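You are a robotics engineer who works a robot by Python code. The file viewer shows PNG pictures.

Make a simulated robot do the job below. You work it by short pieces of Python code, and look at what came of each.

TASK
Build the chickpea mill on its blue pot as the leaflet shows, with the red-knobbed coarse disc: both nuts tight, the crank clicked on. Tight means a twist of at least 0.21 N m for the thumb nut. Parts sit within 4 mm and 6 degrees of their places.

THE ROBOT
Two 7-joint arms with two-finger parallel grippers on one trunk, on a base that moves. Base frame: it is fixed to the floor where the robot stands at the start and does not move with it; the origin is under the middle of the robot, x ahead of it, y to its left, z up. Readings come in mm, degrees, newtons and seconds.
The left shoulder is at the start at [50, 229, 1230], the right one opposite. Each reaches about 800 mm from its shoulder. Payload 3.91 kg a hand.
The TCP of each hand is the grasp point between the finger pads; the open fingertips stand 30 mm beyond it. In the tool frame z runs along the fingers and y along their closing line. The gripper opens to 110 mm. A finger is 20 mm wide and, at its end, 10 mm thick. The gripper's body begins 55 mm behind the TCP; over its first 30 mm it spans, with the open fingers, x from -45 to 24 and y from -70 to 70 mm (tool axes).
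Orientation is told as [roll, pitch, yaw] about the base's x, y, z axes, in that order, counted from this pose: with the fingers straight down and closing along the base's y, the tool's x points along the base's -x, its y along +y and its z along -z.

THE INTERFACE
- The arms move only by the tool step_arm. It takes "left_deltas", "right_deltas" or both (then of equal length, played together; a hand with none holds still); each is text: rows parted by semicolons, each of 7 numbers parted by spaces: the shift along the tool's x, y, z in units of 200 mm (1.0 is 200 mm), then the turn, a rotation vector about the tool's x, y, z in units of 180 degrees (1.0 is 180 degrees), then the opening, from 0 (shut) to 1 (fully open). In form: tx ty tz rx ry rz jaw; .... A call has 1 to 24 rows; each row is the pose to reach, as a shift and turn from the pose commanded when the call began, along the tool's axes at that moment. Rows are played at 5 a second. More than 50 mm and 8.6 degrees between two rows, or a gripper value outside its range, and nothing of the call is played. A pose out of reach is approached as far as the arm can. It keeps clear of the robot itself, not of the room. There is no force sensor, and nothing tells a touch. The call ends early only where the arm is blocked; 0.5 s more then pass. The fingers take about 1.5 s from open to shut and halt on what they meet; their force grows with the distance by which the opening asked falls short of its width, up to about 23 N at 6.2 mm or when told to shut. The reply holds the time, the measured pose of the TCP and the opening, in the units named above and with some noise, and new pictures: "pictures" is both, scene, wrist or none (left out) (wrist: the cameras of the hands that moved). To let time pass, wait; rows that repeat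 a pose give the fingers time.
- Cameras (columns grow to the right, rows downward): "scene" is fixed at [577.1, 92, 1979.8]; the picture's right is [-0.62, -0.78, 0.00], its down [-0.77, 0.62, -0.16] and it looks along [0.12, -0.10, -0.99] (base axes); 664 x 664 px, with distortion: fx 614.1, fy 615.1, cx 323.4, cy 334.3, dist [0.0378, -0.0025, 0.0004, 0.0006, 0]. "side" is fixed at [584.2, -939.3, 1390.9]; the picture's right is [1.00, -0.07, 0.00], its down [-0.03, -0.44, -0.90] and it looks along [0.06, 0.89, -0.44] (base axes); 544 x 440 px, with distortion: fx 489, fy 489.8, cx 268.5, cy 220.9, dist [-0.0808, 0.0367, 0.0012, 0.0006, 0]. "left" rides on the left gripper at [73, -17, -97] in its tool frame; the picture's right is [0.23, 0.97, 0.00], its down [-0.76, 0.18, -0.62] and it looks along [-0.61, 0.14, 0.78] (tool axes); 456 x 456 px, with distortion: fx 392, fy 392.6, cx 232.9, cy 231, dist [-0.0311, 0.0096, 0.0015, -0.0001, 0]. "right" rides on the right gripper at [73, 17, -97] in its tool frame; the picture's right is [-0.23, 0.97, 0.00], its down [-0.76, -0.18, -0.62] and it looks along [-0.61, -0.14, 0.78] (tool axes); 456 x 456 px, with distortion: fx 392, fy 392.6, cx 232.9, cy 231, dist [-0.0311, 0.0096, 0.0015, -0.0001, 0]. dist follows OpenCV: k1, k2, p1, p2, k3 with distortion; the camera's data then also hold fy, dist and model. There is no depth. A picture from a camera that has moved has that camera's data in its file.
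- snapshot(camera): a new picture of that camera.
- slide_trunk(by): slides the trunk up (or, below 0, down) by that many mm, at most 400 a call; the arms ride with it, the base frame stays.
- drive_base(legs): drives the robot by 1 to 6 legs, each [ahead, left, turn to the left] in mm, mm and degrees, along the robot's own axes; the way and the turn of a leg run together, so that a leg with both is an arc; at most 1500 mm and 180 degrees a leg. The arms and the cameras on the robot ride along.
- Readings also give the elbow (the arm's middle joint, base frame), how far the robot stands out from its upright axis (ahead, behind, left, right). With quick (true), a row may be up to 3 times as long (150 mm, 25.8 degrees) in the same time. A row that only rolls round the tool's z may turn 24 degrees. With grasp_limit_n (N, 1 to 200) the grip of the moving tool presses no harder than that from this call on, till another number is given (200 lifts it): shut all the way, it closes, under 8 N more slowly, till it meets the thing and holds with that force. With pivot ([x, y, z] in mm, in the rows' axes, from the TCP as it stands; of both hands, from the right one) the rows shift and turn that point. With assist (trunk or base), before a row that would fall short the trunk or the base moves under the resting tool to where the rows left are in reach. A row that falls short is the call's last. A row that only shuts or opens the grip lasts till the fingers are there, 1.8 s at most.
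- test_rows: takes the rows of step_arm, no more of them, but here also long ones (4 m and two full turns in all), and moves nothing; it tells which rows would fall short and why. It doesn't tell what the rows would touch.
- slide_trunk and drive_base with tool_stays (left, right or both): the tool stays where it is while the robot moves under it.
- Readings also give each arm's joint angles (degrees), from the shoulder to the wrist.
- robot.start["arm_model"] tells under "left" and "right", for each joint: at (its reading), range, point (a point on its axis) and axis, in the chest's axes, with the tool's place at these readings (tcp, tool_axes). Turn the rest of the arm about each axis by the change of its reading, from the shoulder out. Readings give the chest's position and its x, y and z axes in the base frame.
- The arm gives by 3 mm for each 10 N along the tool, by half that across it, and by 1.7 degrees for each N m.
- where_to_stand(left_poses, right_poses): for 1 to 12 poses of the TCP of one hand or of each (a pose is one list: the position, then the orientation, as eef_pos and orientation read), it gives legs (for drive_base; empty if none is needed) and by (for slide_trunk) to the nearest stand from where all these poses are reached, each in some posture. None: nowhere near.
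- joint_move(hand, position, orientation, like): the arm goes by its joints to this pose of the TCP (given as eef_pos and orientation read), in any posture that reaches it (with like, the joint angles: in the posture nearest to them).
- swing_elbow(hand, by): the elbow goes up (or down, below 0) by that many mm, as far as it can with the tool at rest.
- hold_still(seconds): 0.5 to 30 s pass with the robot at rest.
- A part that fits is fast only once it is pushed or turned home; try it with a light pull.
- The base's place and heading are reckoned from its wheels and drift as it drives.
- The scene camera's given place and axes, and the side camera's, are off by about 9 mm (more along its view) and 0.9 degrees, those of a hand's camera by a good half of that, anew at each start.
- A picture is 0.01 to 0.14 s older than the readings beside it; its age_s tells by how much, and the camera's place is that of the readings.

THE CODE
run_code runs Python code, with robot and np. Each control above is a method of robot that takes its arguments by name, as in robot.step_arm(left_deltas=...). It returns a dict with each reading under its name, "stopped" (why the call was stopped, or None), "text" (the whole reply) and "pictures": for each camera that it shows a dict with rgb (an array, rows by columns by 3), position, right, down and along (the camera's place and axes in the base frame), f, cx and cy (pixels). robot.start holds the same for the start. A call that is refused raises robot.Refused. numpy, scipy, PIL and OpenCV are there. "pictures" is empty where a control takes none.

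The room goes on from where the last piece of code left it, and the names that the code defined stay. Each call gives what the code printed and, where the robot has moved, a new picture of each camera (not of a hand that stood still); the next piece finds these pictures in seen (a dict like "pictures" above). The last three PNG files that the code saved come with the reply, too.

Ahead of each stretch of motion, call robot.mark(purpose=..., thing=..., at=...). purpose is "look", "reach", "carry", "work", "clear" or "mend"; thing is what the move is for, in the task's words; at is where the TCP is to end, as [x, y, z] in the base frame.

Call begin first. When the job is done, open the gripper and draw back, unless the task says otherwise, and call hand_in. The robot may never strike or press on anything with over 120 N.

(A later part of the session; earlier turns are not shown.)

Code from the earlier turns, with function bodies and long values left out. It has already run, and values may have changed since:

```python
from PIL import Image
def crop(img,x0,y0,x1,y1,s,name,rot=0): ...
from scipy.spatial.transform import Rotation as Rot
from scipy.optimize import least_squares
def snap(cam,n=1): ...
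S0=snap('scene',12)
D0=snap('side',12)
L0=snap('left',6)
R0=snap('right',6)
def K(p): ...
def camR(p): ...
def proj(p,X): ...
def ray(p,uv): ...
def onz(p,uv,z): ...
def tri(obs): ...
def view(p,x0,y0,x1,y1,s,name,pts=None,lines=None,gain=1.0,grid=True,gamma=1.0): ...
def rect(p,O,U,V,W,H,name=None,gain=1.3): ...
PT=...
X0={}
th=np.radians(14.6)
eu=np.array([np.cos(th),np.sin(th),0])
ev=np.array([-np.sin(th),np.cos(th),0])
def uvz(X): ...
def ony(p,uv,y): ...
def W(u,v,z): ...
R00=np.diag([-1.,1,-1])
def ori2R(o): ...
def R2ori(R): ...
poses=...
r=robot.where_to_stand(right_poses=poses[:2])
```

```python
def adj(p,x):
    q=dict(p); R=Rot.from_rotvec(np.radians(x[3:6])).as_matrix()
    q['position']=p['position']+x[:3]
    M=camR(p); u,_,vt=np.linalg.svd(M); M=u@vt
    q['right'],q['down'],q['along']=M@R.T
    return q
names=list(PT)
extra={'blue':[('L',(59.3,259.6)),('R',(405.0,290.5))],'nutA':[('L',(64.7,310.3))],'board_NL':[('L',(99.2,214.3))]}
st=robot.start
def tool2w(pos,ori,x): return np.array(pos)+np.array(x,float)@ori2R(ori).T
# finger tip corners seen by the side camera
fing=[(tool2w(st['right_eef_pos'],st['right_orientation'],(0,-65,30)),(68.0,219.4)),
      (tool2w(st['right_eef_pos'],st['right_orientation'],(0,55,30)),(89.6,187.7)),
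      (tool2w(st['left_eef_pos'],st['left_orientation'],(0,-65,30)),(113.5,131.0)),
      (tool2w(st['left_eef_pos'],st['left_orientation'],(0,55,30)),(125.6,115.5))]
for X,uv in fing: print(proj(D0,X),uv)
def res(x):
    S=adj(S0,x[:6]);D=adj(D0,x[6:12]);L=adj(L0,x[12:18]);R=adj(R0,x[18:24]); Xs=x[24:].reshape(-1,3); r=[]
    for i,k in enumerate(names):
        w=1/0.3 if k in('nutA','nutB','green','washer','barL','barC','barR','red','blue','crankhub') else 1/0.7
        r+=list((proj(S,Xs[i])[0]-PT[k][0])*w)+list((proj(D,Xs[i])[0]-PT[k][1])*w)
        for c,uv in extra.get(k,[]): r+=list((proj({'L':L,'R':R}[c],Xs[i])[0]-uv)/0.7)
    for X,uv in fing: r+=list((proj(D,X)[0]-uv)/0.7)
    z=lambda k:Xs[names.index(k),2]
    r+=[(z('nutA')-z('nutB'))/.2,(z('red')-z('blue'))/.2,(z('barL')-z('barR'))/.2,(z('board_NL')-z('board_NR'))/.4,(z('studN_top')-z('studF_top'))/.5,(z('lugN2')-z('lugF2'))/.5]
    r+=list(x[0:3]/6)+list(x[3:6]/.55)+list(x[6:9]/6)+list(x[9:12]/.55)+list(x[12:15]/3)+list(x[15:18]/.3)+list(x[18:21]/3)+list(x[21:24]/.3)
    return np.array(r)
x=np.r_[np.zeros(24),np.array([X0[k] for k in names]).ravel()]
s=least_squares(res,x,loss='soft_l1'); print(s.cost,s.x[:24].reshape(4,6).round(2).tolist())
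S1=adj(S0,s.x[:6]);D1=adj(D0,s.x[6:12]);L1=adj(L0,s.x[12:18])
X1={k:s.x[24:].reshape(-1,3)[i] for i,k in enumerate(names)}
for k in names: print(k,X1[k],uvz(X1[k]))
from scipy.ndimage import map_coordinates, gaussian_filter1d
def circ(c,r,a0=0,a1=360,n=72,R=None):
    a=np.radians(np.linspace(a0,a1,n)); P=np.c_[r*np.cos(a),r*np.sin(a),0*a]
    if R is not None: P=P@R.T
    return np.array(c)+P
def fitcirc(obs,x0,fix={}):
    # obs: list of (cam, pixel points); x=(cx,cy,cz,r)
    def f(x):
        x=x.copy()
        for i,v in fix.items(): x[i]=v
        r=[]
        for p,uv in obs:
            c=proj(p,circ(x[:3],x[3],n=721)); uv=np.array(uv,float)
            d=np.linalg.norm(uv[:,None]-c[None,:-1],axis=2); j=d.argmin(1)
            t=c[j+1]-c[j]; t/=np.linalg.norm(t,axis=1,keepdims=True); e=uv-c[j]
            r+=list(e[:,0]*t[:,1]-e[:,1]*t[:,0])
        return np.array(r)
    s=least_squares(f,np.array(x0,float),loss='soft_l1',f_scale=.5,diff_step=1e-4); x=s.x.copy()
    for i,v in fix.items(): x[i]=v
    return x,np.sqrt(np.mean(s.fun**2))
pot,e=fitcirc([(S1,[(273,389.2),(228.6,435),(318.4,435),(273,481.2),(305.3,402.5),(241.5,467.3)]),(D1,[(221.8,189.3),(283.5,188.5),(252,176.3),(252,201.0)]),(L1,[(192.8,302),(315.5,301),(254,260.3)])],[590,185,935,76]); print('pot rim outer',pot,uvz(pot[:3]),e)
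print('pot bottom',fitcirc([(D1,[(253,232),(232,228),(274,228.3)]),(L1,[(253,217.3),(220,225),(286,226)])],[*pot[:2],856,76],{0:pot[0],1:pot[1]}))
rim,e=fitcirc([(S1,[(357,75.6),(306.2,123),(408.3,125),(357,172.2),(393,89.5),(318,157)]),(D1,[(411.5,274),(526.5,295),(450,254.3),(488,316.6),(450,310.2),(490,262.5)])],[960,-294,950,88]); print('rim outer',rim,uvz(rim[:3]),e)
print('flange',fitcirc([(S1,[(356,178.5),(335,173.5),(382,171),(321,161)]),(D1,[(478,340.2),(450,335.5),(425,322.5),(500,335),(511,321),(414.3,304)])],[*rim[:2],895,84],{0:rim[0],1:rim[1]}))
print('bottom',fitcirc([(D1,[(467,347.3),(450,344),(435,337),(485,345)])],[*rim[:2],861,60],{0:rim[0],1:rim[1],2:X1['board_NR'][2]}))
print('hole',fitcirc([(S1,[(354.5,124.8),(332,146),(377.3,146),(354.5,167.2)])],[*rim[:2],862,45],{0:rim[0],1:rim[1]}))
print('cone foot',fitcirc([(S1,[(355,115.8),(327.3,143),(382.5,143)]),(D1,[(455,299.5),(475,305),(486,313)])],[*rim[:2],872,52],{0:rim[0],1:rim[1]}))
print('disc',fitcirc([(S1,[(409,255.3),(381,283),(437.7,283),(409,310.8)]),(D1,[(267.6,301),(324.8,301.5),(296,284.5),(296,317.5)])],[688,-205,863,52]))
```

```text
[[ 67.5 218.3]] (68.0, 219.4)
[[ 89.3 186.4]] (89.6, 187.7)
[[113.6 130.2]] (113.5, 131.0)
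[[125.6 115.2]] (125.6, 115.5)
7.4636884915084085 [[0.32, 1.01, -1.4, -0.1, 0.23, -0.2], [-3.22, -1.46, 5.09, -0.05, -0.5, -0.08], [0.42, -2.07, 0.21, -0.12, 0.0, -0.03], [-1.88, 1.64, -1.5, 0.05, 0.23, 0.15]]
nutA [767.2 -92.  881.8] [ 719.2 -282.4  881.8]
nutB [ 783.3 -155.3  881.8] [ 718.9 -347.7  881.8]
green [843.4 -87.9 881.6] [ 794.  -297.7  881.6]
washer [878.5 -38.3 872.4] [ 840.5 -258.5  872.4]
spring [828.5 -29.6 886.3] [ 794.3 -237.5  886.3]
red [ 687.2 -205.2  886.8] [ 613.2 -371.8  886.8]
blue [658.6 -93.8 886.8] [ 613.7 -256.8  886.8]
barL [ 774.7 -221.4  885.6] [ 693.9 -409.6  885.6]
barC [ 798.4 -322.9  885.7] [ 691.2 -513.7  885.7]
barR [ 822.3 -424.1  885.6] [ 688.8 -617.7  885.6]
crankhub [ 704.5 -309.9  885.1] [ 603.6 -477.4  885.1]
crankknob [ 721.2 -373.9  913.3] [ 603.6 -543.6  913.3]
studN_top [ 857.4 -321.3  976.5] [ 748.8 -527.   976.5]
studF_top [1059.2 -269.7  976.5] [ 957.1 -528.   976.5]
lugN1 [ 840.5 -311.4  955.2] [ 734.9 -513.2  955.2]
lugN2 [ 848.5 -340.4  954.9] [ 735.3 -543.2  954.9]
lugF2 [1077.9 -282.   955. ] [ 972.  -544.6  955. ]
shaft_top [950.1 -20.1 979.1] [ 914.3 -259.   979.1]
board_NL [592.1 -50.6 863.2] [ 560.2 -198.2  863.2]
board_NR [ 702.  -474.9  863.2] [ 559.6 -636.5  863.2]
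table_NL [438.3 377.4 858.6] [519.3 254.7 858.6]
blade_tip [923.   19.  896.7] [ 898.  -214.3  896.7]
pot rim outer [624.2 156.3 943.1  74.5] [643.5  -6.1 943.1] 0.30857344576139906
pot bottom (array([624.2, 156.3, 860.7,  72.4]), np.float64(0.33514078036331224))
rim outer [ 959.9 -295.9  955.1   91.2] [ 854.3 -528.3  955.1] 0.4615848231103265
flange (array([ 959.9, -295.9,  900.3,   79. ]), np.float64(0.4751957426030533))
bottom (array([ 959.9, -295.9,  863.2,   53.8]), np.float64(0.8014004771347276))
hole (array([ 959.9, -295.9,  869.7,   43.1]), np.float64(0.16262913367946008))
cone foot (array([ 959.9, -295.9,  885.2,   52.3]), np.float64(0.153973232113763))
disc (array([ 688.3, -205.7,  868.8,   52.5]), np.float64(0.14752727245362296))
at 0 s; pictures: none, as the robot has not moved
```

```python
c=rim[:2]
ls=lambda p:[proj(p,circ([*c,z],r)) for z,r in((955,91.2),(900,79),(863.2,54),(885,52.3),(869.7,43))]
view(D1,395,245,544,360,8,'a.png',lines=ls(D1),gain=1.8,gamma=.8)
view(D1,395,245,544,360,8,'b.png',gain=2.2,gamma=.8)
AM=robot.start['arm_model']
def fk(hand,q,all=False):
    m=AM[hand]; R=np.eye(3); t=np.zeros(3); pts=[];axs=[]
    for i in range(7):
        a=np.array(m['axis'][i]);a=a/np.linalg.norm(a); p=np.array(m['point'][i])
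        pts.append(R@p+t); axs.append(R@a)
        Ri=Rot.from_rotvec(a*np.radians(q[i]-m['at'][i])).as_matrix()
        t=R@(p-Ri@p)+t; R=R@Ri
    T=R@np.array(m['tcp'])+t; Rt=R@np.array(m['tool_axes']).T
    return (T,Rt,np.array(pts),np.array(axs)) if all else (T,Rt)
def ik(hand,pos,R,q0,iters=60):
    rg=np.array(AM[hand]['range']); q=np.array(q0,float); mid=rg.mean(1); half=(rg[:,1]-rg[:,0])/2
    for it in range(iters):
        T,Rt,pts,axs=fk(hand,q,True)
        e=np.r_[(pos-T)/200,Rot.from_matrix(R@Rt.T).as_rotvec()]
        J=np.vstack([np.cross(axs,T-pts).T/200,axs.T])
        Jp=J.T@np.linalg.inv(J@J.T+1e-3*np.eye(6))
        n=(q-mid)/half; g=-n**5*0.15; g[6]=0
        dq=Jp@e+(np.eye(7)-np.linalg.pinv(J)@J)@g*(it<iters-8)
        dq*=min(1,0.3/np.abs(dq).max())
        q=np.clip(q+np.degrees(dq),rg[:,0],rg[:,1])
    T,Rt,pts,axs=fk(hand,q,True)
    return q,np.linalg.norm(pos-T),np.degrees(np.linalg.norm(Rot.from_matrix(R@Rt.T).as_rotvec())),pts[3]
def Rz(a): return Rot.from_euler('z',a,degrees=True).as_matrix()
def Rdown(yaw,tilt=0,lean=0):
    # yaw about z; tilt about tool y (+: wrist to the camera side); lean about tool x (+: wrist to tool +y)
    return Rz(yaw)@R00@Rot.from_euler('y',-tilt,degrees=True).as_matrix()@Rot.from_euler('x',lean,degrees=True).as_matrix()
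print(Rdown(0,20).round(2).tolist(),Rdown(0,0,20).round(2).tolist())
def test(hand,stand,P,zc=1230):
    u0,v0,h=stand; Rb=Rz(h)
    for k,(p,R) in P.items():
        q,e,er,el=ik(hand,Rb.T@(np.array(p,float)-[u0,v0,zc]),Rb.T@R,AM[hand]['at'])
        print('  %-8s'%k,q.round(0),round(e),round(er),el.round(0))
PP={'paddle':((914,-259,985),Rdown(0)),'washer':((840,-258,895),Rdown(0)),'disc':((613,-372,902),Rdown(0)),'bar+':((691,-514,902),Rdown(90)),'bar-':((691,-514,902),Rdown(-90)),
'potlow':((643,-6,945),Rdown(0)),'pothigh':((643,-6,1110),Rdown(0)),'barput':((643,-6,1020),Rdown(90)),'nutL':((643,98,1040),Rdown(0)),'nutR':((643,-110,1040),Rdown(0))}
for stand in [(330,-100,0),(330,-170,0),(310,-100,15),(330,-30,0)]:
    print(stand); test('right',stand,PP)
```

```text
[[-0.94, 0.0, 0.34], [0.0, 1.0, 0.0], [-0.34, 0.0, -0.94]] [[-1.0, 0.0, 0.0], [0.0, 0.94, -0.34], [0.0, -0.34, -0.94]]
(330, -100, 0)
  paddle   [  86.   23.  -94.   63.  -91.   84. -140.] 0 0 [ 342. -334.  -22.]
  washer   [  74.   32.  -93.   82. -102.   77. -128.] 0 0 [ 314. -375.  -75.]
  disc     [  46.   74.  -76.  134. -118.   79. -118.] 0 0 [ 129. -521.  -69.]
  bar+     [  59.   82.  -83.  109. -102.   70. -172.] 0 69 [ 107. -533.  -31.]
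  bar-     [  46.   81.  -67.  109. -103.   72.  -61.] 0 0 [ 102. -532.  -41.]
  potlow   [  84.   -2. -102.   99.  -98.   79.  -78.] 0 0 [ 357. -197.  -35.]
  pothigh  [111.  -1. -95. 100. -70.  81. -81.] 0 0 [ 339. -203.  110.]
  barput   [  97.   -2.  -99.  101.  -85.   79. -168.] 0 0 [ 357. -198.   34.]
  nutL     [ 97. -21. -96.  77. -81.  83. -83.] 0 0 [ 331. -100.   34.]
  nutR     [100.  18. -99. 119. -84.  80. -80.] 0 0 [ 347. -304.   51.]
(330, -170, 0)
  paddle   [  86.   13.  -94.   57.  -90.   84. -136.] 0 0 [ 355. -281.  -22.]
  washer   [  76.   21.  -95.   77. -101.   77. -123.] 0 0 [ 336. -323.  -75.]
  disc     [  58.   60.  -89.  135. -120.   83. -103.] 0 0 [ 198. -487.  -91.]
  bar+     [  77.   75. -102.  116. -105.   69. -172.] 0 54 [ 146. -523.  -27.]
  bar-     [  51.   74.  -72.  116. -108.   76.  -48.] 0 0 [ 132. -523.  -60.]
  potlow   [  82.  -15. -100.   83.  -97.   81.  -81.] 0 0 [ 341. -131.  -46.]
  pothigh  [110. -14. -95.  85. -69.  83. -84.] 0 0 [ 328. -135.  101.]
  barput   [  95.  -15.  -98.   86.  -84.   81. -170.] 0 0 [ 344. -132.   24.]
  nutL     [ 93. -23. -93.  58. -85.  87. -88.] 103 11 [327. -89.  14.]
  nutR     [101.   4. -99. 108. -82.  79. -78.] 0 0 [ 356. -233.   54.]
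(310, -100, 15)
  paddle   [  83.   47.  -90.   77.  -93.   85. -135.] 0 0 [ 274. -443.  -26.]
  washer   [  67.   53.  -85.   93. -104.   78. -124.] 0 0 [ 237. -465.  -76.]
  disc     [  29.   95.  -68.  140. -119.   62. -112.] 0 0 [  52. -539.   11.]
  bar+     [  26.  104.  -65.  113.  -93.   50. -172.] 0 69 [  33. -534.   54.]
  bar-     [ 34. 103. -71. 113. -94.  52. -61.] 0 0 [  27. -535.   47.]
  potlow   [  84.   15. -102.  109. -100.   79.  -70.] 0 0 [ 353. -290.  -34.]
  pothigh  [110.  16. -97. 110. -72.  83. -73.] 0 0 [ 336. -294.  103.]
  barput   [  97.   15. -100.  111.  -87.   80. -160.] 0 0 [ 353. -292.   31.]
  nutL     [ 98.  -3. -98.  89. -81.  82. -75.] 0 0 [ 356. -192.   41.]
  nutR     [ 98.  36. -98. 129. -87.  83. -73.] 0 0 [ 311. -394.   35.]
(330, -30, 0)
  paddle   [  85.   32.  -92.   65.  -92.   84. -147.] 0 0 [ 323. -375.  -23.]
  washer   [  72.   41.  -90.   83. -102.   77. -136.] 0 0 [ 286. -416.  -75.]
  disc     [  37.   86.  -67.  130. -113.   70. -132.] 0 0 [  82. -537.  -29.]
  bar+     [  49.   85.  -72.   99.  -97.   68. -172.] 0 83 [  87. -536.  -24.]
  bar-     [ 43.  85. -65.  99. -98.  69. -75.] 0 0 [  87. -536.  -27.]
  potlow   [  85.   11. -103.  111. -100.   79.  -78.] 0 0 [ 357. -267.  -33.]
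  pothigh  [111.  12. -96. 113. -71.  81. -82.] 0 0 [ 337. -273.  110.]
  barput   [  97.   11. -100.  114.  -87.   79. -168.] 0 0 [ 356. -268.   36.]
  nutL     [100.  -8. -98.  95. -81.  80. -79.] 0 0 [ 350. -166.   48.]
  nutR     [ 99.  32. -99. 128. -86.  82. -85.] 0 0 [ 320. -378.   39.]
at 0 s; pictures: a.png, b.png
```

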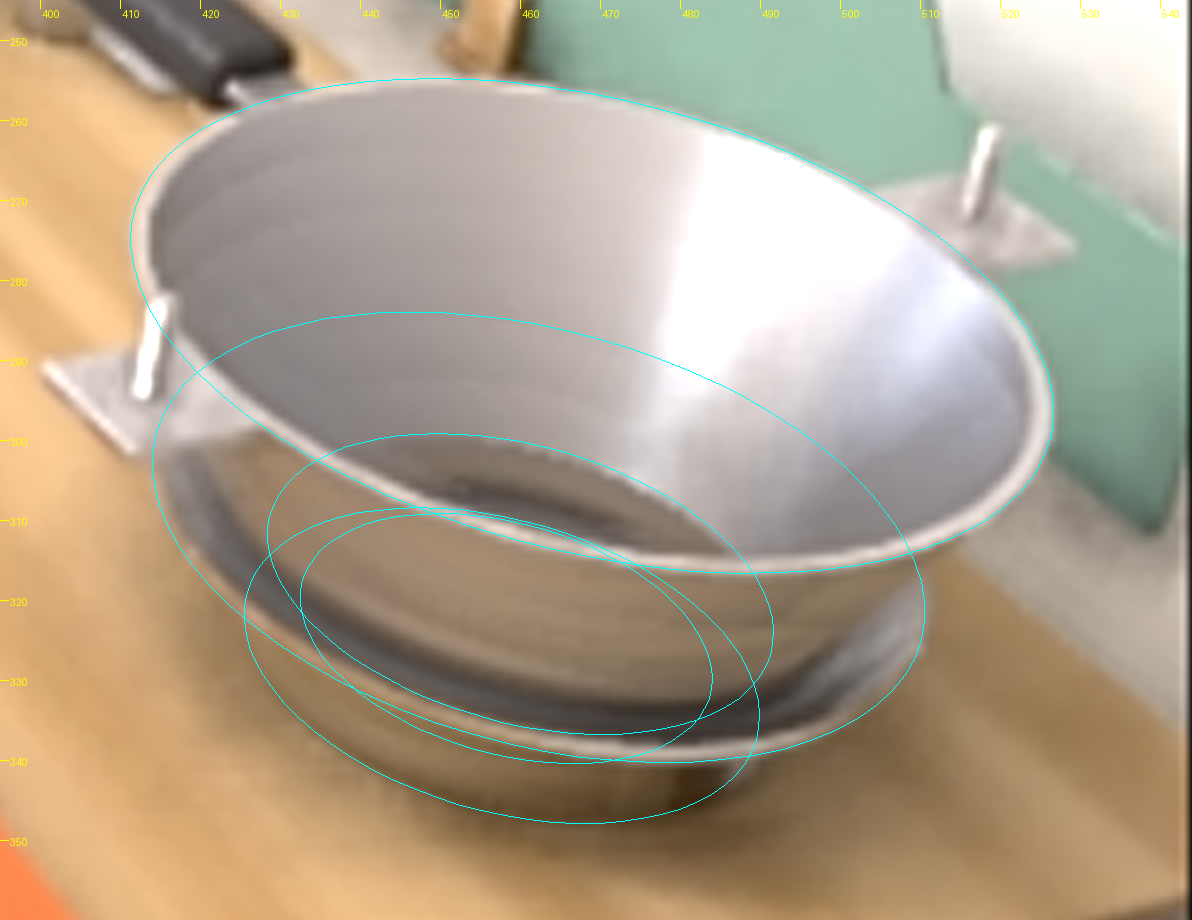

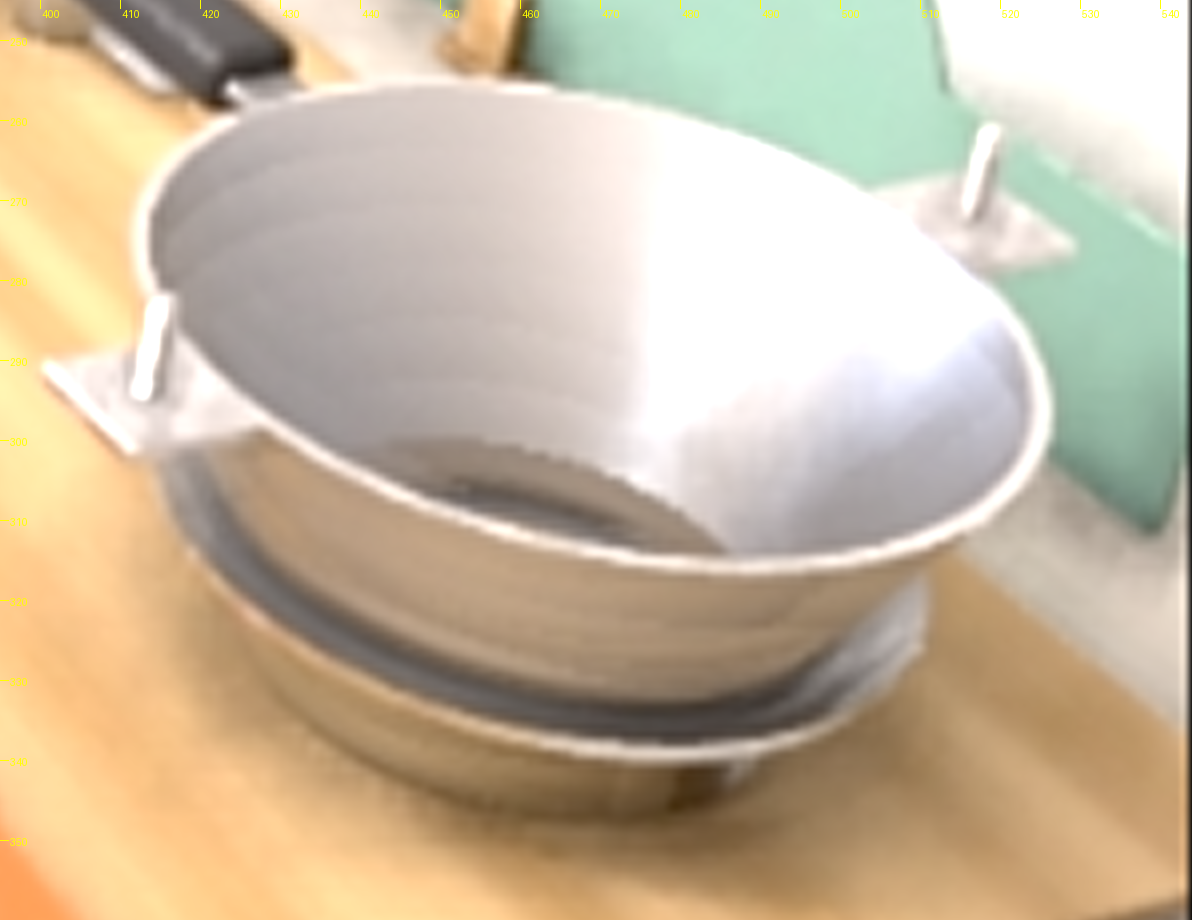

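```python
def rimgrasp(c,zr,phi,side,alpha=27,depth=10,rr=89.5):
    r=np.array([np.cos(np.radians(phi)),np.sin(np.radians(phi)),0]); z=np.array([0,0,1.]); a=np.radians(alpha)
    zt=-(np.sin(a)*r+np.cos(a)*z); xt=side*np.cross(z,r); yt=np.cross(zt,xt)
    return np.array([c[0],c[1],zr])+rr*r+depth*zt, np.c_[xt,yt,zt]
for stand in [(320,-100,10),(330,-80,0),(320,-60,5)]:
    print(stand); Q={}
    for phi in (135,225):
        for side in (1,-1):
            Q['pk%d%+d'%(phi,side)]=rimgrasp((854,-528),955,phi,side)
            Q['pl%d%+d'%(phi,side)]=rimgrasp((643,-6),1000,phi-90,side)
    test('right',stand,Q)
    test('right',stand,{k:PP[k] for k in ('paddle','disc','bar-','nutL','nutR')})
    test('left',stand,{'obs':((640,260,1075),Rdown(-98,30))})
```

```text
(320, -100, 10)
  pk135+1  [  54.   81.  -74.  116. -131.   78. -172.] 0 0 [ 110. -532.  -36.]
  pl135+1  [  89.  -15. -105.   53.  -67.  101.  -58.] 0 0 [ 344. -129.   -9.]
  pk135-1  [  51.   80.  -70.  116. -132.   79.    8.] 0 0 [ 109. -532.  -39.]
  pl135-1  [  79.  -14.  -87.   53.  -87.  111. -172.] 0 63 [ 341. -134.  -56.]
  pk225+1  [  89.   98. -112.   88.  -63.   46. -172.] 1 157 [  26. -539.   -7.]
  pl225+1  [  99.  -23. -108.   92.  -88.   95. -102.] 0 0 [326. -90.  36.]
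  pk225-1  [  43.   95.  -69.   85.  -57.   48. -151.] 0 0 [  49. -539.   12.]
  pl225-1  [  99.  -23. -108.   92.  -88.   95.   78.] 0 0 [326. -90.  36.]
  paddle   [  85.   40.  -92.   74.  -93.   84. -136.] 0 0 [ 300. -412.  -23.]
  disc     [  32.   88.  -68.  139. -119.   69. -114.] 0 0 [  72. -538.  -21.]
  bar-     [ 35.  97. -67. 113. -98.  59. -60.] 0 0 [  46. -539.   19.]
  nutL     [ 98.  -9. -98.  85. -81.  82. -77.] 0 0 [ 350. -159.   40.]
  nutR     [ 99.  29. -99. 126. -86.  82. -74.] 0 0 [ 327. -363.   42.]
  obs      [ 77.  76. -73. 108. 117. -88. -76.] 0 0 [140. 526. -15.]
(330, -80, 0)
  pk135+1  [  79.   68.  -98.  110. -129.   75. -172.] 0 2 [ 180. -510.  -29.]
  pl135+1  [  87.  -23. -102.   47.  -72.  104.  -63.] 18 2 [327. -90. -20.]
  pk135-1  [  63.   68.  -79.  110. -132.   80.    2.] 0 0 [ 171. -509.  -57.]
  pl135-1  [  80.  -23.  -90.   46.  -87.  111. -172.] 15 71 [323. -89. -50.]
  pk225+1  [  33.   80.  -46.   80.  -72.   55. -172.] 1 156 [  98. -532.  -48.]
  pl225+1  [  92.  -23. -104.   92.  -96.  101. -105.] 32 4 [328. -90.   7.]
  pk225-1  [  47.   79.  -59.   77.  -72.   60. -147.] 0 0 [ 113. -530.  -45.]
  pl225-1  [  92.  -23. -104.   92.  -96.  101.   75.] 32 4 [328. -90.   7.]
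  paddle   [  86.   26.  -93.   64.  -91.   84. -142.] 0 0 [ 337. -347.  -22.]
  disc     [  43.   77.  -72.  133. -117.   76. -122.] 0 0 [ 113. -527.  -59.]
  bar-     [  45.   83.  -67.  106. -102.   71.  -65.] 0 0 [  97. -534.  -36.]
  nutL     [ 98. -17. -97.  83. -81.  82. -81.] 0 0 [ 338. -119.   39.]
  nutR     [100.  22. -99. 122. -85.  80. -81.] 0 0 [ 341. -325.   48.]
  obs      [ 74.  95. -73. 120. 121. -82. -76.] 0 0 [ 42. 539.   8.]
(320, -60, 5)
  pk135+1  [  74.   77.  -94.  110. -128.   73. -172.] 0 5 [ 134. -527.  -25.]
  pl135+1  [  90.  -14. -106.   59.  -67.  100.  -59.] 0 0 [ 346. -135.   -3.]
  pk135-1  [  54.   77.  -71.  110. -131.   76.   -0.] 0 0 [ 126. -526.  -47.]
  pl135-1  [  79.  -13.  -88.   59.  -87.  111. -172.] 0 64 [ 343. -142.  -57.]
  pk225+1  [  53.   90.  -76.   79.  -57.   45. -172.] 1 165 [  69. -539.   -8.]
  pl225+1  [ 100.  -21. -108.   99.  -89.   94. -101.] 0 0 [328. -98.  45.]
  pk225-1  [  45.   85.  -63.   73.  -63.   58. -154.] 0 0 [  87. -537.  -24.]
  pl225-1  [ 100.  -21. -108.   99.  -89.   94.   79.] 0 0 [328. -98.  44.]
  paddle   [  85.   36.  -92.   68.  -92.   84. -142.] 0 0 [ 312. -394.  -24.]
  disc     [  35.   88.  -67.  134. -115.   69. -125.] 0 0 [  74. -538.  -22.]
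  bar-     [ 39.  91. -65. 105. -97.  64. -69.] 0 0 [  66. -539.   -6.]
  nutL     [ 99.  -8. -98.  90. -81.  81. -78.] 0 0 [ 351. -168.   44.]
  nutR     [ 99.  32. -99. 127. -86.  82. -81.] 0 0 [ 321. -376.   39.]
  obs      [ 75.  83. -72. 117. 118. -83. -70.] 0 0 [109. 534. -10.]
at 0 s; pictures: none, as the robot has not moved
```

```python
robot.mark(purpose="reach",thing="mill bowl",at=[729,-98,1121])
r=robot.drive_base(legs=[[330,-42,19.4]])
print(r['text']); last=r
```

```text
clock: 6.8
left_eef_pos: [606.5, 174.1, 1163.9]
left_orientation: [0.0, 0.0, 17.3]
left_finger_gap: 110.0
left_joint angles: [106.1, 29.4, -83.0, 115.6, 109.2, -97.0, 88.3]
left_elbow: [492.1, 449.7, 1309.1]
right_eef_pos: [693.0, -119.7, 1120.4]
right_orientation: [0.0, 0.0, 17.1]
right_finger_gap: 110.0
right_joint angles: [73.5, 59.1, -53.3, 128.2, -82.6, 112.7, -112.1]
right_elbow: [648.2, -394.0, 1191.2]
trunk travel left (down, up): [-450.0, 53.0]
robot x, y, heading: [296.2, 11.2, 17.2]
stands out: [394.0, 295.0, 423.0, 556.0]
chest position: [295.3, 6.3, 1230.8]
chest axes: [[0.9555, 0.2949, 0.0], [-0.2949, 0.9555, 0.0], [0.0, 0.0, 1.0]]
stopped in leg 1: the robot was blocked (the scanner: something stands in the base's way); the commanded pose is now the measured one
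at 7 s; pictures: scene, right, left, side
```

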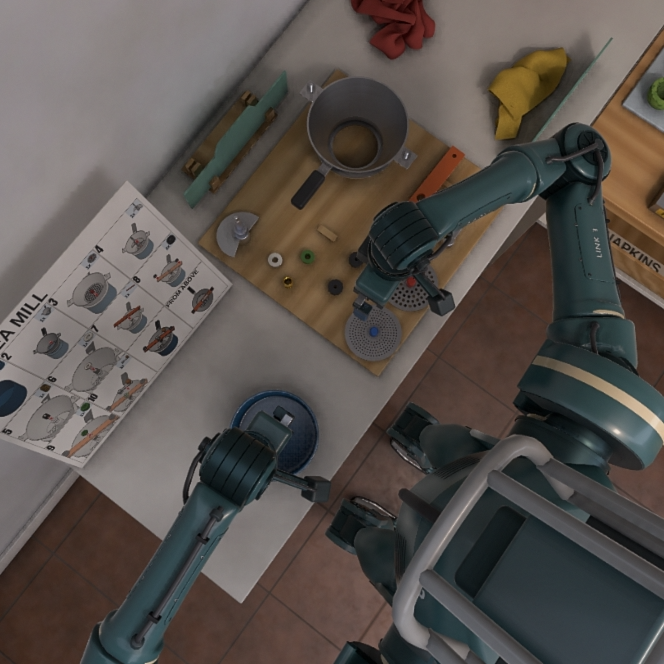

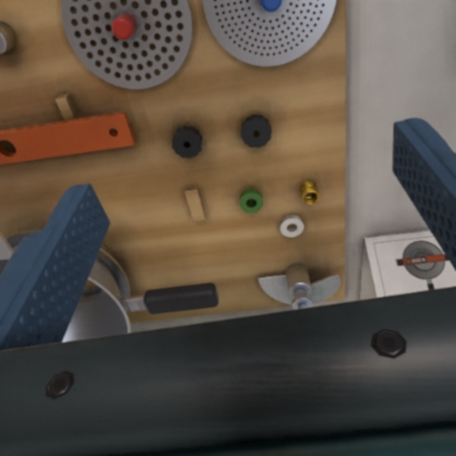

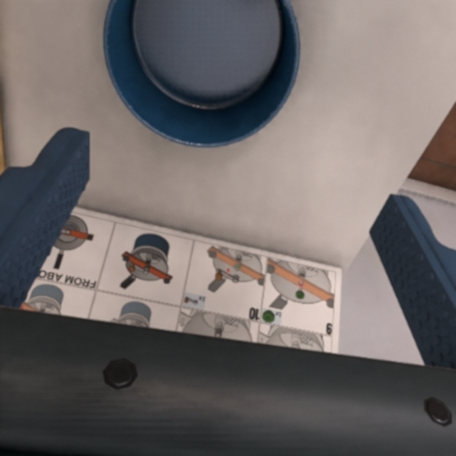

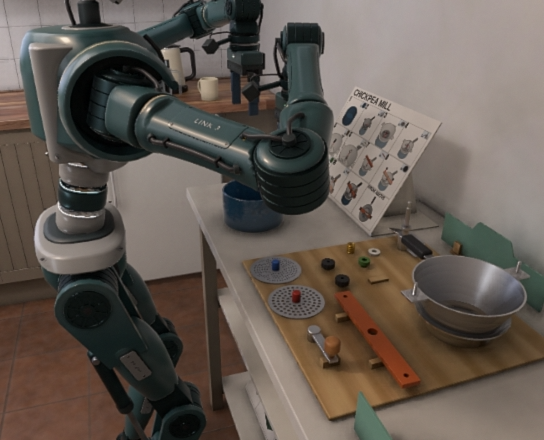

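```python
def snap(cam,n=1,verbose=False):
    ims=[];pos=[];Rs=[]
    for i in range(n):
        r=robot.snapshot(camera=cam)
        p=r['pictures'][cam]; ims.append(p['rgb'].astype(np.float32)); pos.append(p['position']); Rs.append(camR(p))
    p=dict(p); p['f32']=np.mean(ims,0); p['rgb']=np.clip(p['f32']+.5,0,255).astype(np.uint8)
    if verbose: print(np.array(pos).round(2).tolist(),[x[2].tolist() for x in Rs],r['text'],r['taken'])
    p['position']=np.mean(pos,0); u,_,vt=np.linalg.svd(np.mean(Rs,0)); p['right'],p['down'],p['along']=u@vt; p['cam']=cam
    return p
Ra=snap('right',6,True); La=snap('left',6,True)
print(r['pictures'].keys())
view(Ra,0,0,360,330,4,'a.png',pts=proj(Ra,[X1[k] for k in names if k not in('table_NL',)]),gain=1.2)
view(La,20,190,350,360,4.5,'b.png',gain=1.2)
view(Ra,230,170,360,320,9,'c.png',gain=1.4)
```

```text
[[617.0, -125.4, 1217.2], [617.0, -125.4, 1217.2], [617.0, -125.4, 1217.2], [617.0, -125.4, 1217.2], [617.0, -125.4, 1217.2], [617.0, -125.4, 1217.2]] [[0.6217, 0.0446, -0.7819], [0.6217, 0.0446, -0.7819], [0.6217, 0.0446, -0.7819], [0.6217, 0.0446, -0.7819], [0.6217, 0.0446, -0.7819], [0.6217, 0.0446, -0.7819]] taken 
[[543.3, 136.2, 1261.7], [543.3, 136.2, 1261.7], [543.3, 136.2, 1261.7], [543.3, 136.2, 1261.7], [543.3, 136.2, 1261.7], [543.3, 136.2, 1261.7]] [[0.5382, 0.3143, -0.782], [0.5382, 0.3143, -0.782], [0.5382, 0.3143, -0.782], [0.5382, 0.3143, -0.782], [0.5382, 0.3143, -0.782], [0.5382, 0.3143, -0.782]] taken 
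dict_keys(['scene'])
at 7 s; pictures: a.png, b.png, c.png
```

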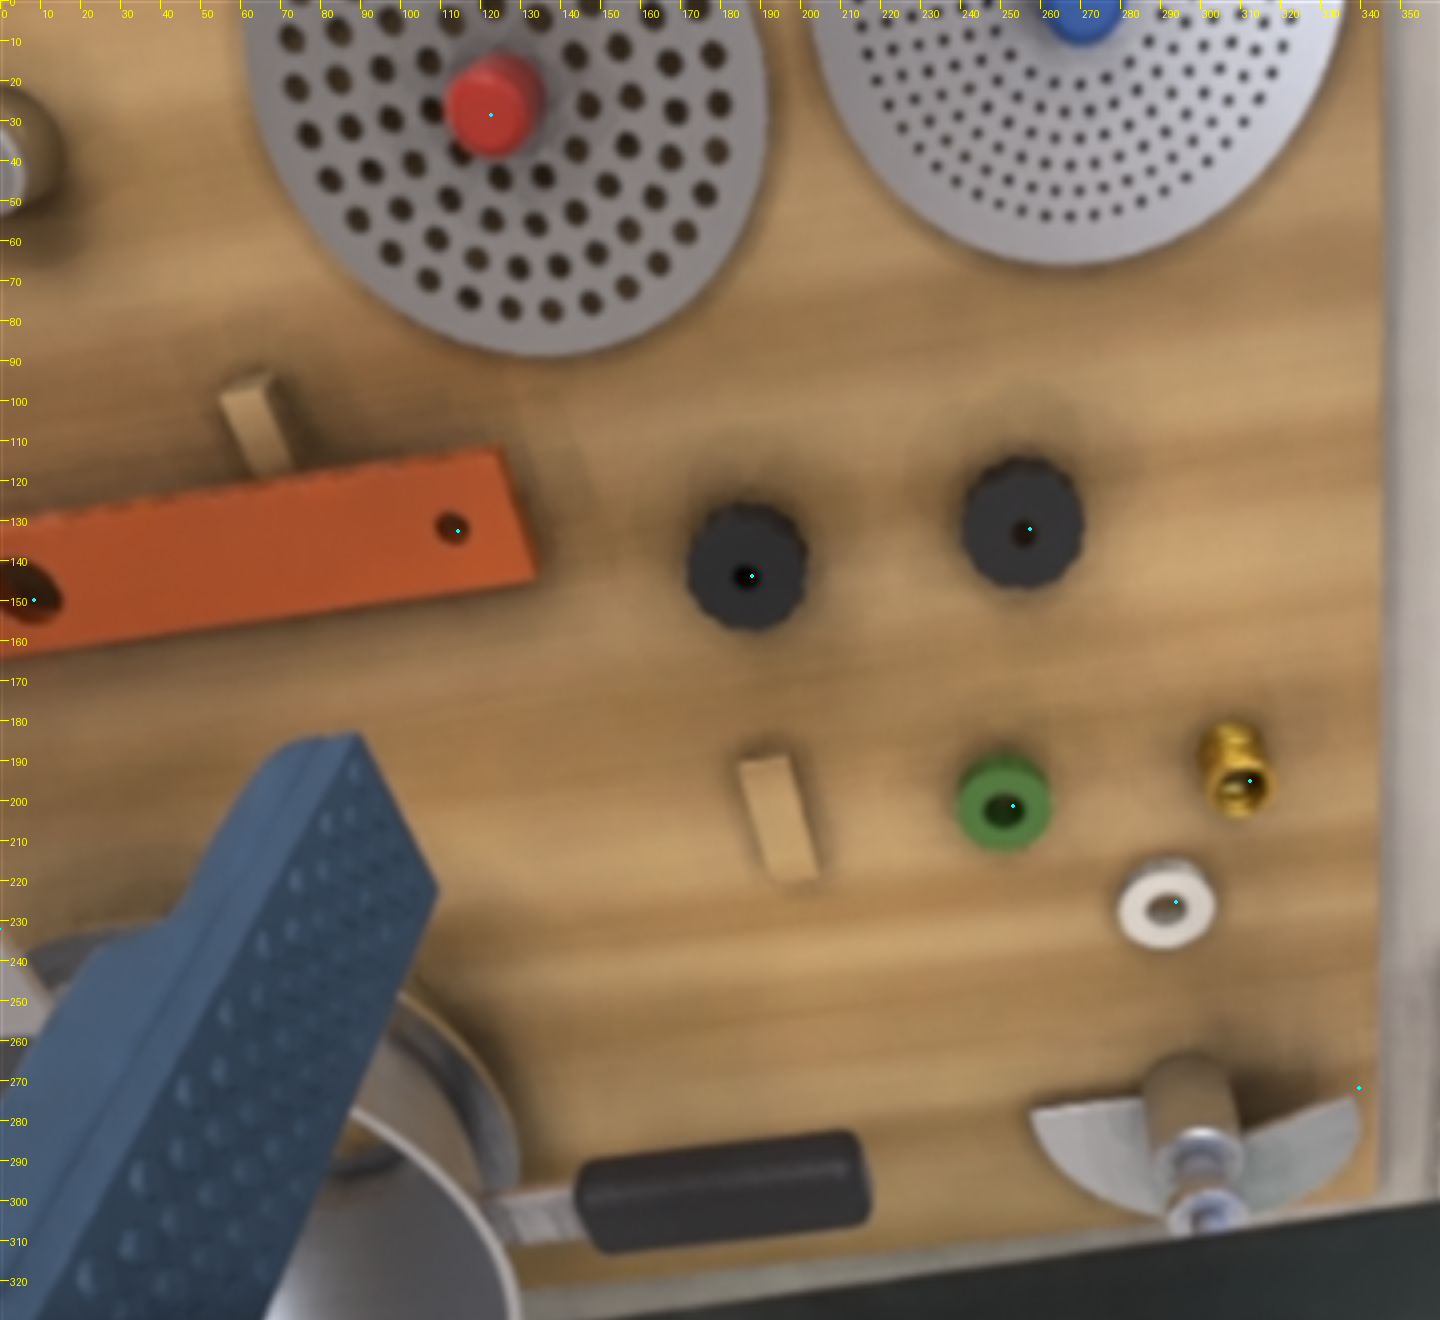

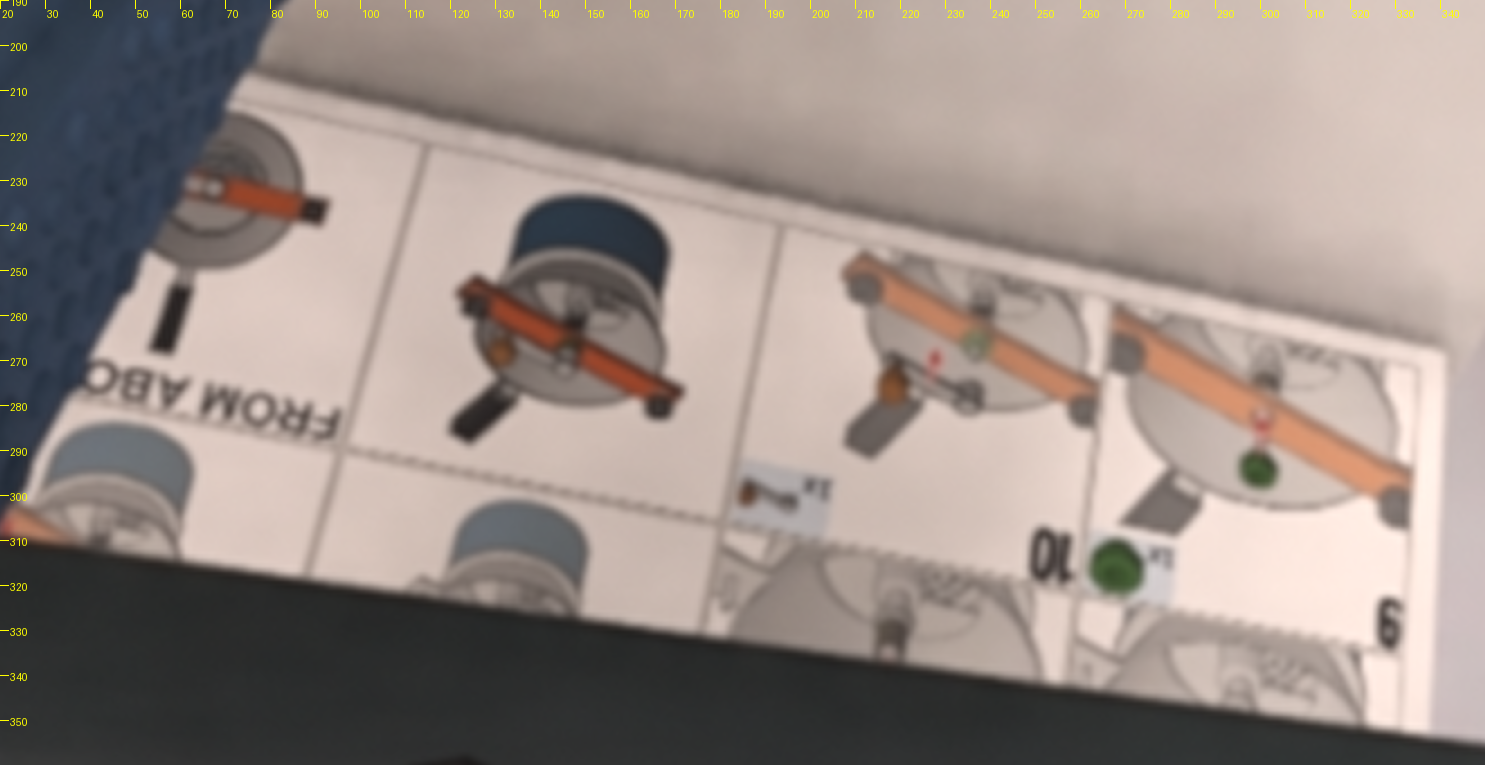

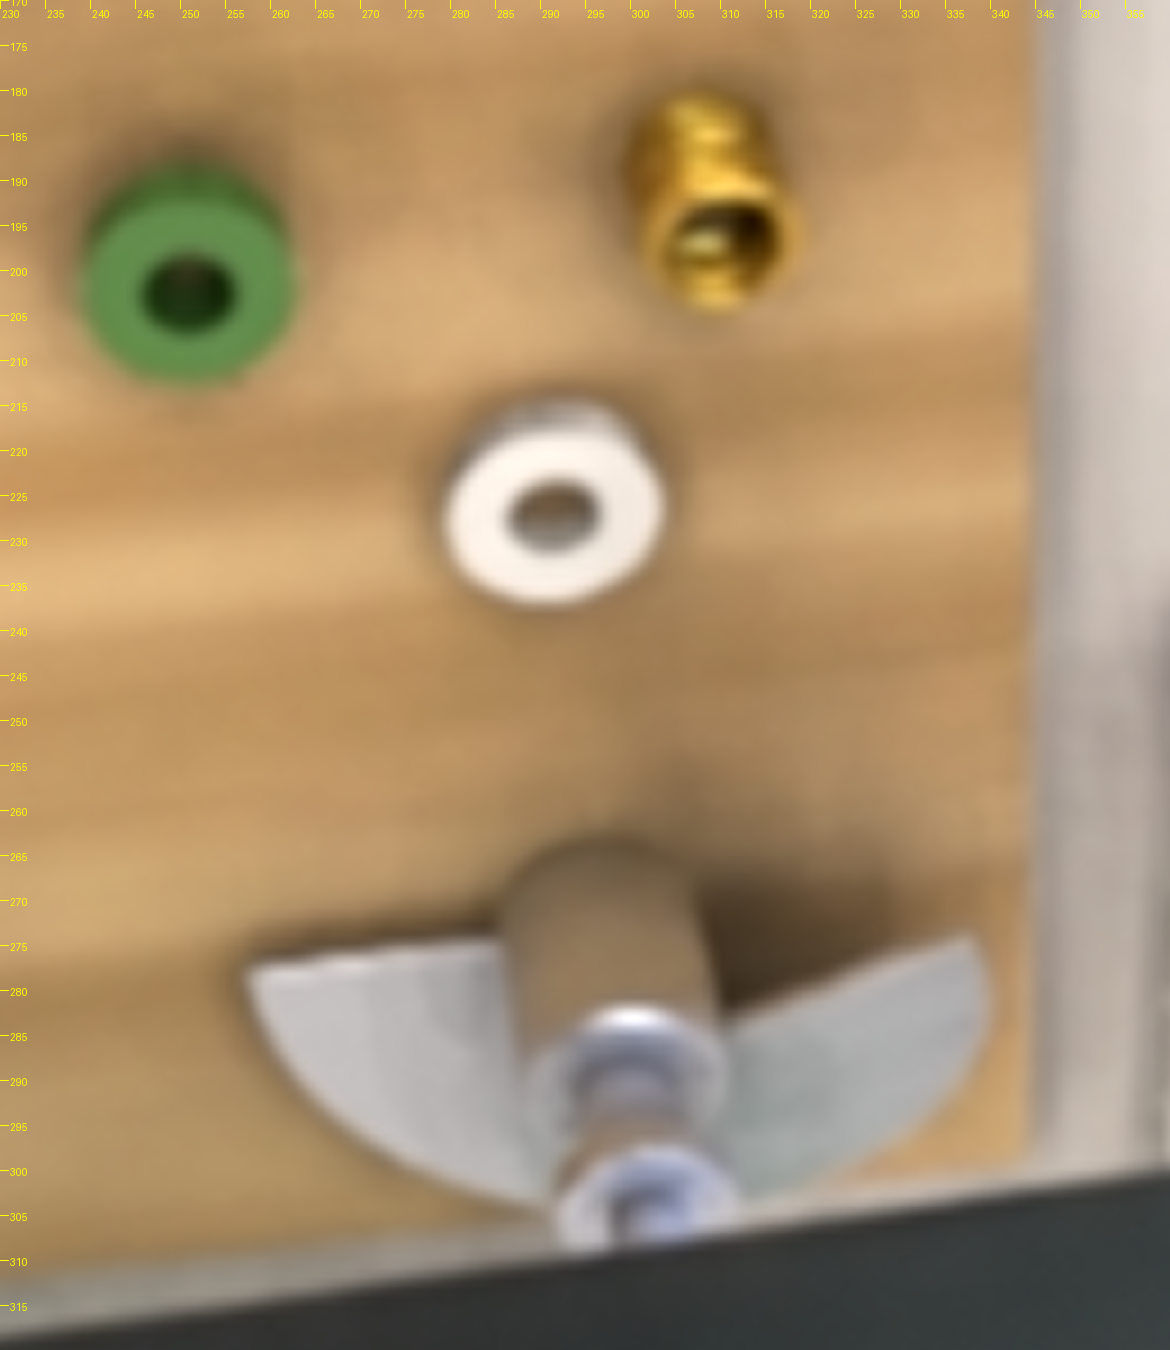

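```python
from scipy.spatial.transform import Slerp
def meas(r,h): return np.array(r[h+'_eef_pos'],float),ori2R(r[h+'_orientation'])
CMD={h:meas(last,h) for h in('left','right')}; JAW={'left':110.,'right':110.}
def angle(Ra_,Rb_): return np.degrees(np.linalg.norm(Rot.from_matrix(Ra_.T@Rb_).as_rotvec()))
def dense(h,wps,blend=30):
    # wps: list of (pos,R[,gap]); returns a smoothed dense path
    P=[(CMD[h][0],CMD[h][1],JAW[h])]
    for w in wps: P.append((np.array(w[0],float),w[1] if w[1] is not None else P[-1][1],w[2] if len(w)>2 else P[-1][2]))
    pos=[P[0][0]];q=[Rot.from_matrix(P[0][1]).as_quat()];g=[P[0][2]]
    for a,b in zip(P[:-1],P[1:]):
        L=max(np.linalg.norm(b[0]-a[0]),angle(a[1],b[1])*5.5,abs(b[2]-a[2])*0.5,0.5); n=max(2,int(np.ceil(L/0.5)))
        t=np.linspace(0,1,n+1)[1:]; qq=Slerp([0,1],Rot.from_matrix([a[1],b[1]]))(t).as_quat()
        for i in range(n):
            pos.append(a[0]+(b[0]-a[0])*t[i]); g.append(a[2]+(b[2]-a[2])*t[i]); q.append(qq[i] if qq[i]@q[-1]>0 else -qq[i])
    A=np.c_[np.array(pos),np.array(q),np.array(g)]
    k=min(int(blend*2),len(A)-1)
    if len(wps)>1 and k>1:
        Ap=np.vstack([2*A[0]-A[k:0:-1],A,2*A[-1]-A[-2:-k-2:-1]]); w=np.bartlett(2*k+1); w/=w.sum()
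        A=np.stack([np.convolve(Ap[:,j],w,'valid') for j in range(8)],1)
    A[:,3:7]/=np.linalg.norm(A[:,3:7],axis=1,keepdims=True)
    return A
def timing(n,ease=0.25):
    t=np.linspace(0,1,2001); v=np.minimum(1,np.minimum(t,1-t)/ease+0.12); s=np.cumsum(v); s=(s-s[0])/(s[-1]-s[0])
    return np.interp(np.arange(1,n+1)/n,t,s)
def nrows(A,step): return max(1,int(np.ceil(len(A)*0.5/step*1.25)))
def sample(A,n):
    idx=timing(n)*(len(A)-1); B=np.stack([np.interp(idx,np.arange(len(A)),A[:,j]) for j in range(8)],1)
    return [(b[:3],Rot.from_quat(b[3:7]).as_matrix(),b[7]) for b in B]
def torows(h,poses):
    p0,R0_=CMD[h]; out=[]
    for p,R,g in poses:
        d=R0_.T@(p-p0)/200; rv=Rot.from_matrix(R0_.T@R).as_rotvec()/np.pi
        out.append(' '.join('%.5f'%v for v in [*d,*rv,min(1,max(0,g/110))]))
    return '; '.join(out)
def report(r,hs):
    for h in hs:
        p,R=meas(r,h); e=p-CMD[h][0]; ro=np.degrees(Rot.from_matrix(R@CMD[h][1].T).as_rotvec())
        print(h,'pos',p,'ori',r[h+'_orientation'],'gap',r[h+'_finger_gap'],'meas-cmd',e,ro.round(2).tolist(),'q',np.round(r[h+'_joint angles']).astype(int).tolist())
    print(' t',r['clock'],'chest',r['chest position'],'stopped',r['stopped'])
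def play(plan,verbose=True,**kw):
    global last
    n=len(next(iter(plan.values()))); i=0
    while i<n:
        m=min(24,n-i)
        if n-i>24 and n-i<30: m=(n-i)//2
        a={h+'_deltas':torows(h,P[i:i+m]) for h,P in plan.items()}
        r=robot.step_arm(**a,**kw); last=r
        for h,P in plan.items(): CMD[h]=(P[i+m-1][0].copy(),P[i+m-1][1].copy()); JAW[h]=P[i+m-1][2]
        if r['stopped']:
            print('STOPPED',r['text']); report(r,plan)
            for h in plan: CMD[h]=meas(r,h)
            return r
        i+=m
    if verbose: report(r,plan)
    return r
def plan(step=42,blend=30,n=None,**hw):
    A={h:dense(h,w,blend) for h,w in hw.items()}
    if n is None: n=max(nrows(a,step) for a in A.values())
    return {h:sample(a,n) for h,a in A.items()}
def check(pl):
    n=len(next(iter(pl.values()))); k=np.unique(np.linspace(0,n-1,min(n,24)).round().astype(int))
    print(n,'rows:',robot.test_rows(**{h+'_deltas':torows(h,[P[i] for i in k]) for h,P in pl.items()})['text'])
def toolcam(p,r,h):
    # the same picture with its camera given in the tool frame
    q=dict(p); t,R=meas(r,h); q['position']=R.T@(p['position']-t)
    for k in('right','down','along'): q[k]=R.T@p[k]
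    return q
Rt=toolcam(Ra,last,'right'); Lt=toolcam(La,last,'left')
for q in(Rt,Lt): print(q['position'].round(2).tolist(),camR(q).round(4).tolist())
def fingerlines(q,gap): return [proj(q,[(10,s*gap/2,-30),(10,s*gap/2,30),(-10,s*gap/2,30),(-10,s*gap/2,-30)]) for s in(-1,1)]
def two(ims,name):
    W_=sum(i.width for i in ims);H=max(i.height for i in ims); o=Image.new('RGB',(W_,H)); x=0
    for i in ims: o.paste(i,(x,0)); x+=i.width
    o.save(name)
two([view(Rt,55,170,125,260,9,None,lines=fingerlines(Rt,110),gain=1.8),view(Rt,375,105,445,195,9,None,lines=fingerlines(Rt,110),gain=1.8)],'a.png')
two([view(Lt,40,115,110,205,9,None,lines=fingerlines(Lt,110),gain=1.8),view(Lt,355,180,425,270,9,None,lines=fingerlines(Lt,110),gain=1.8)],'b.png')
```

```text
[74.32, 16.9, -96.8] [[-0.226, 0.9741, -0.0009], [-0.7616, -0.1773, -0.6234], [-0.6074, -0.1402, 0.7819]]
[71.61, -17.39, -97.8] [[0.2269, 0.9739, 0.0019], [-0.7614, 0.1785, -0.6233], [-0.6073, 0.14, 0.782]]
at 7 s; pictures: a.png, b.png
```

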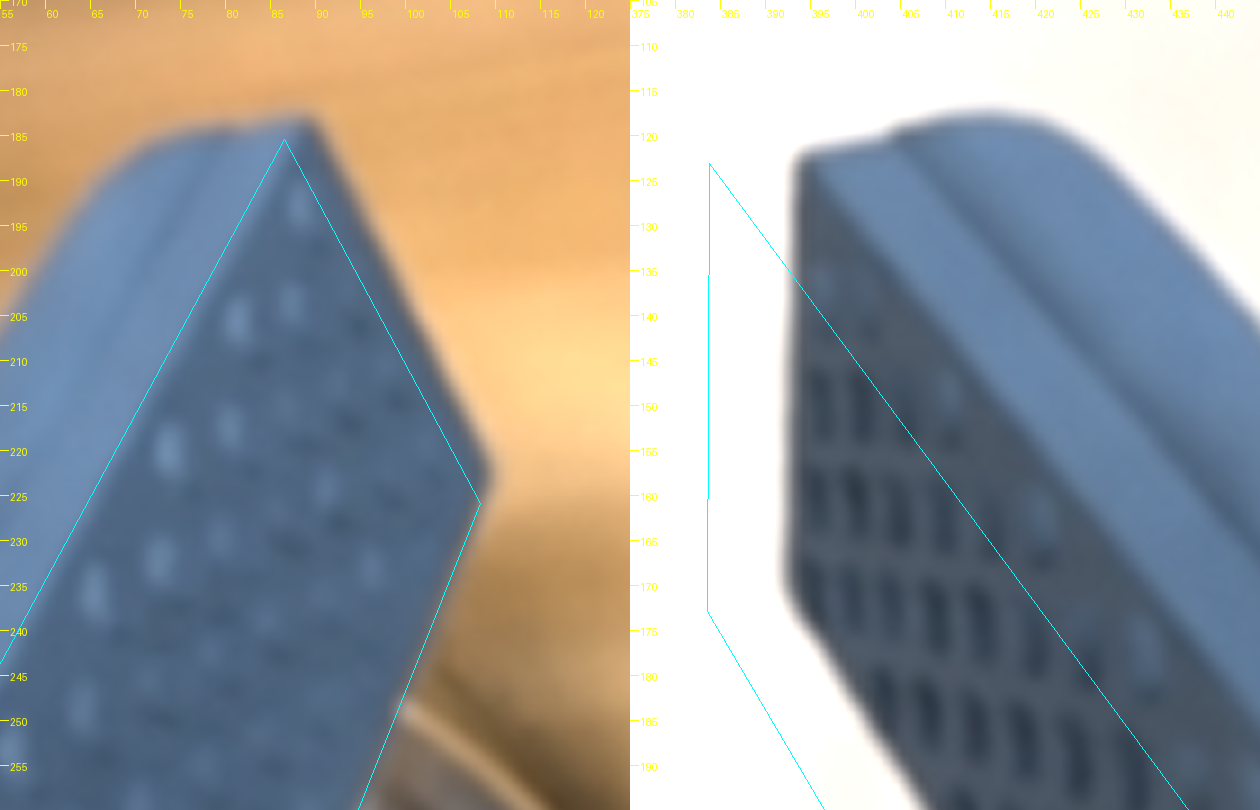

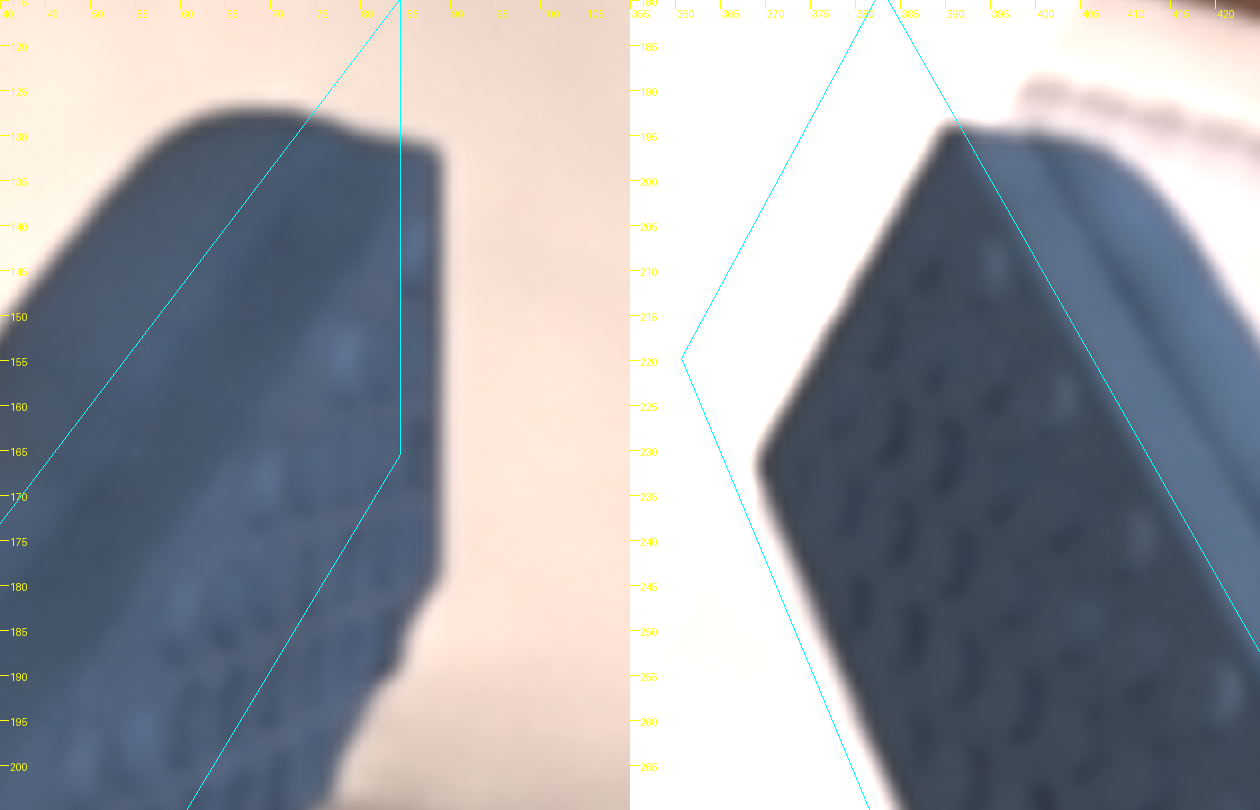

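```python
TH=14.6
for h in('left','right'): print(h,seen[h]['position'] if h in seen else None)
bc=rim[:2].copy()
gp,gR=rimgrasp(bc,955,120+TH,+1)
pre=gp-70*gR[:,2]
Lobs=(W(643,239,1082),Rdown(-98+TH,35))
pl=plan(right=[(pre+np.array([-25,10,45]),None,60)[:1]+(Slerp([0,1],Rot.from_matrix([CMD['right'][1],gR]))(0.8).as_matrix(),60),(pre,gR,44)],left=[Lobs])
print(gp,pre,R2ori(gR)); check(pl)
```

```text
left [ 543.3  136.2 1261.7]
right [ 617.  -125.4 1217.2]
[ 900.2 -235.4  946.1] [ 877.9 -212.8 1008.5] [-27.    0.   44.6]
18 rows: every row is in reach
at 7 s; pictures: scene, side
```

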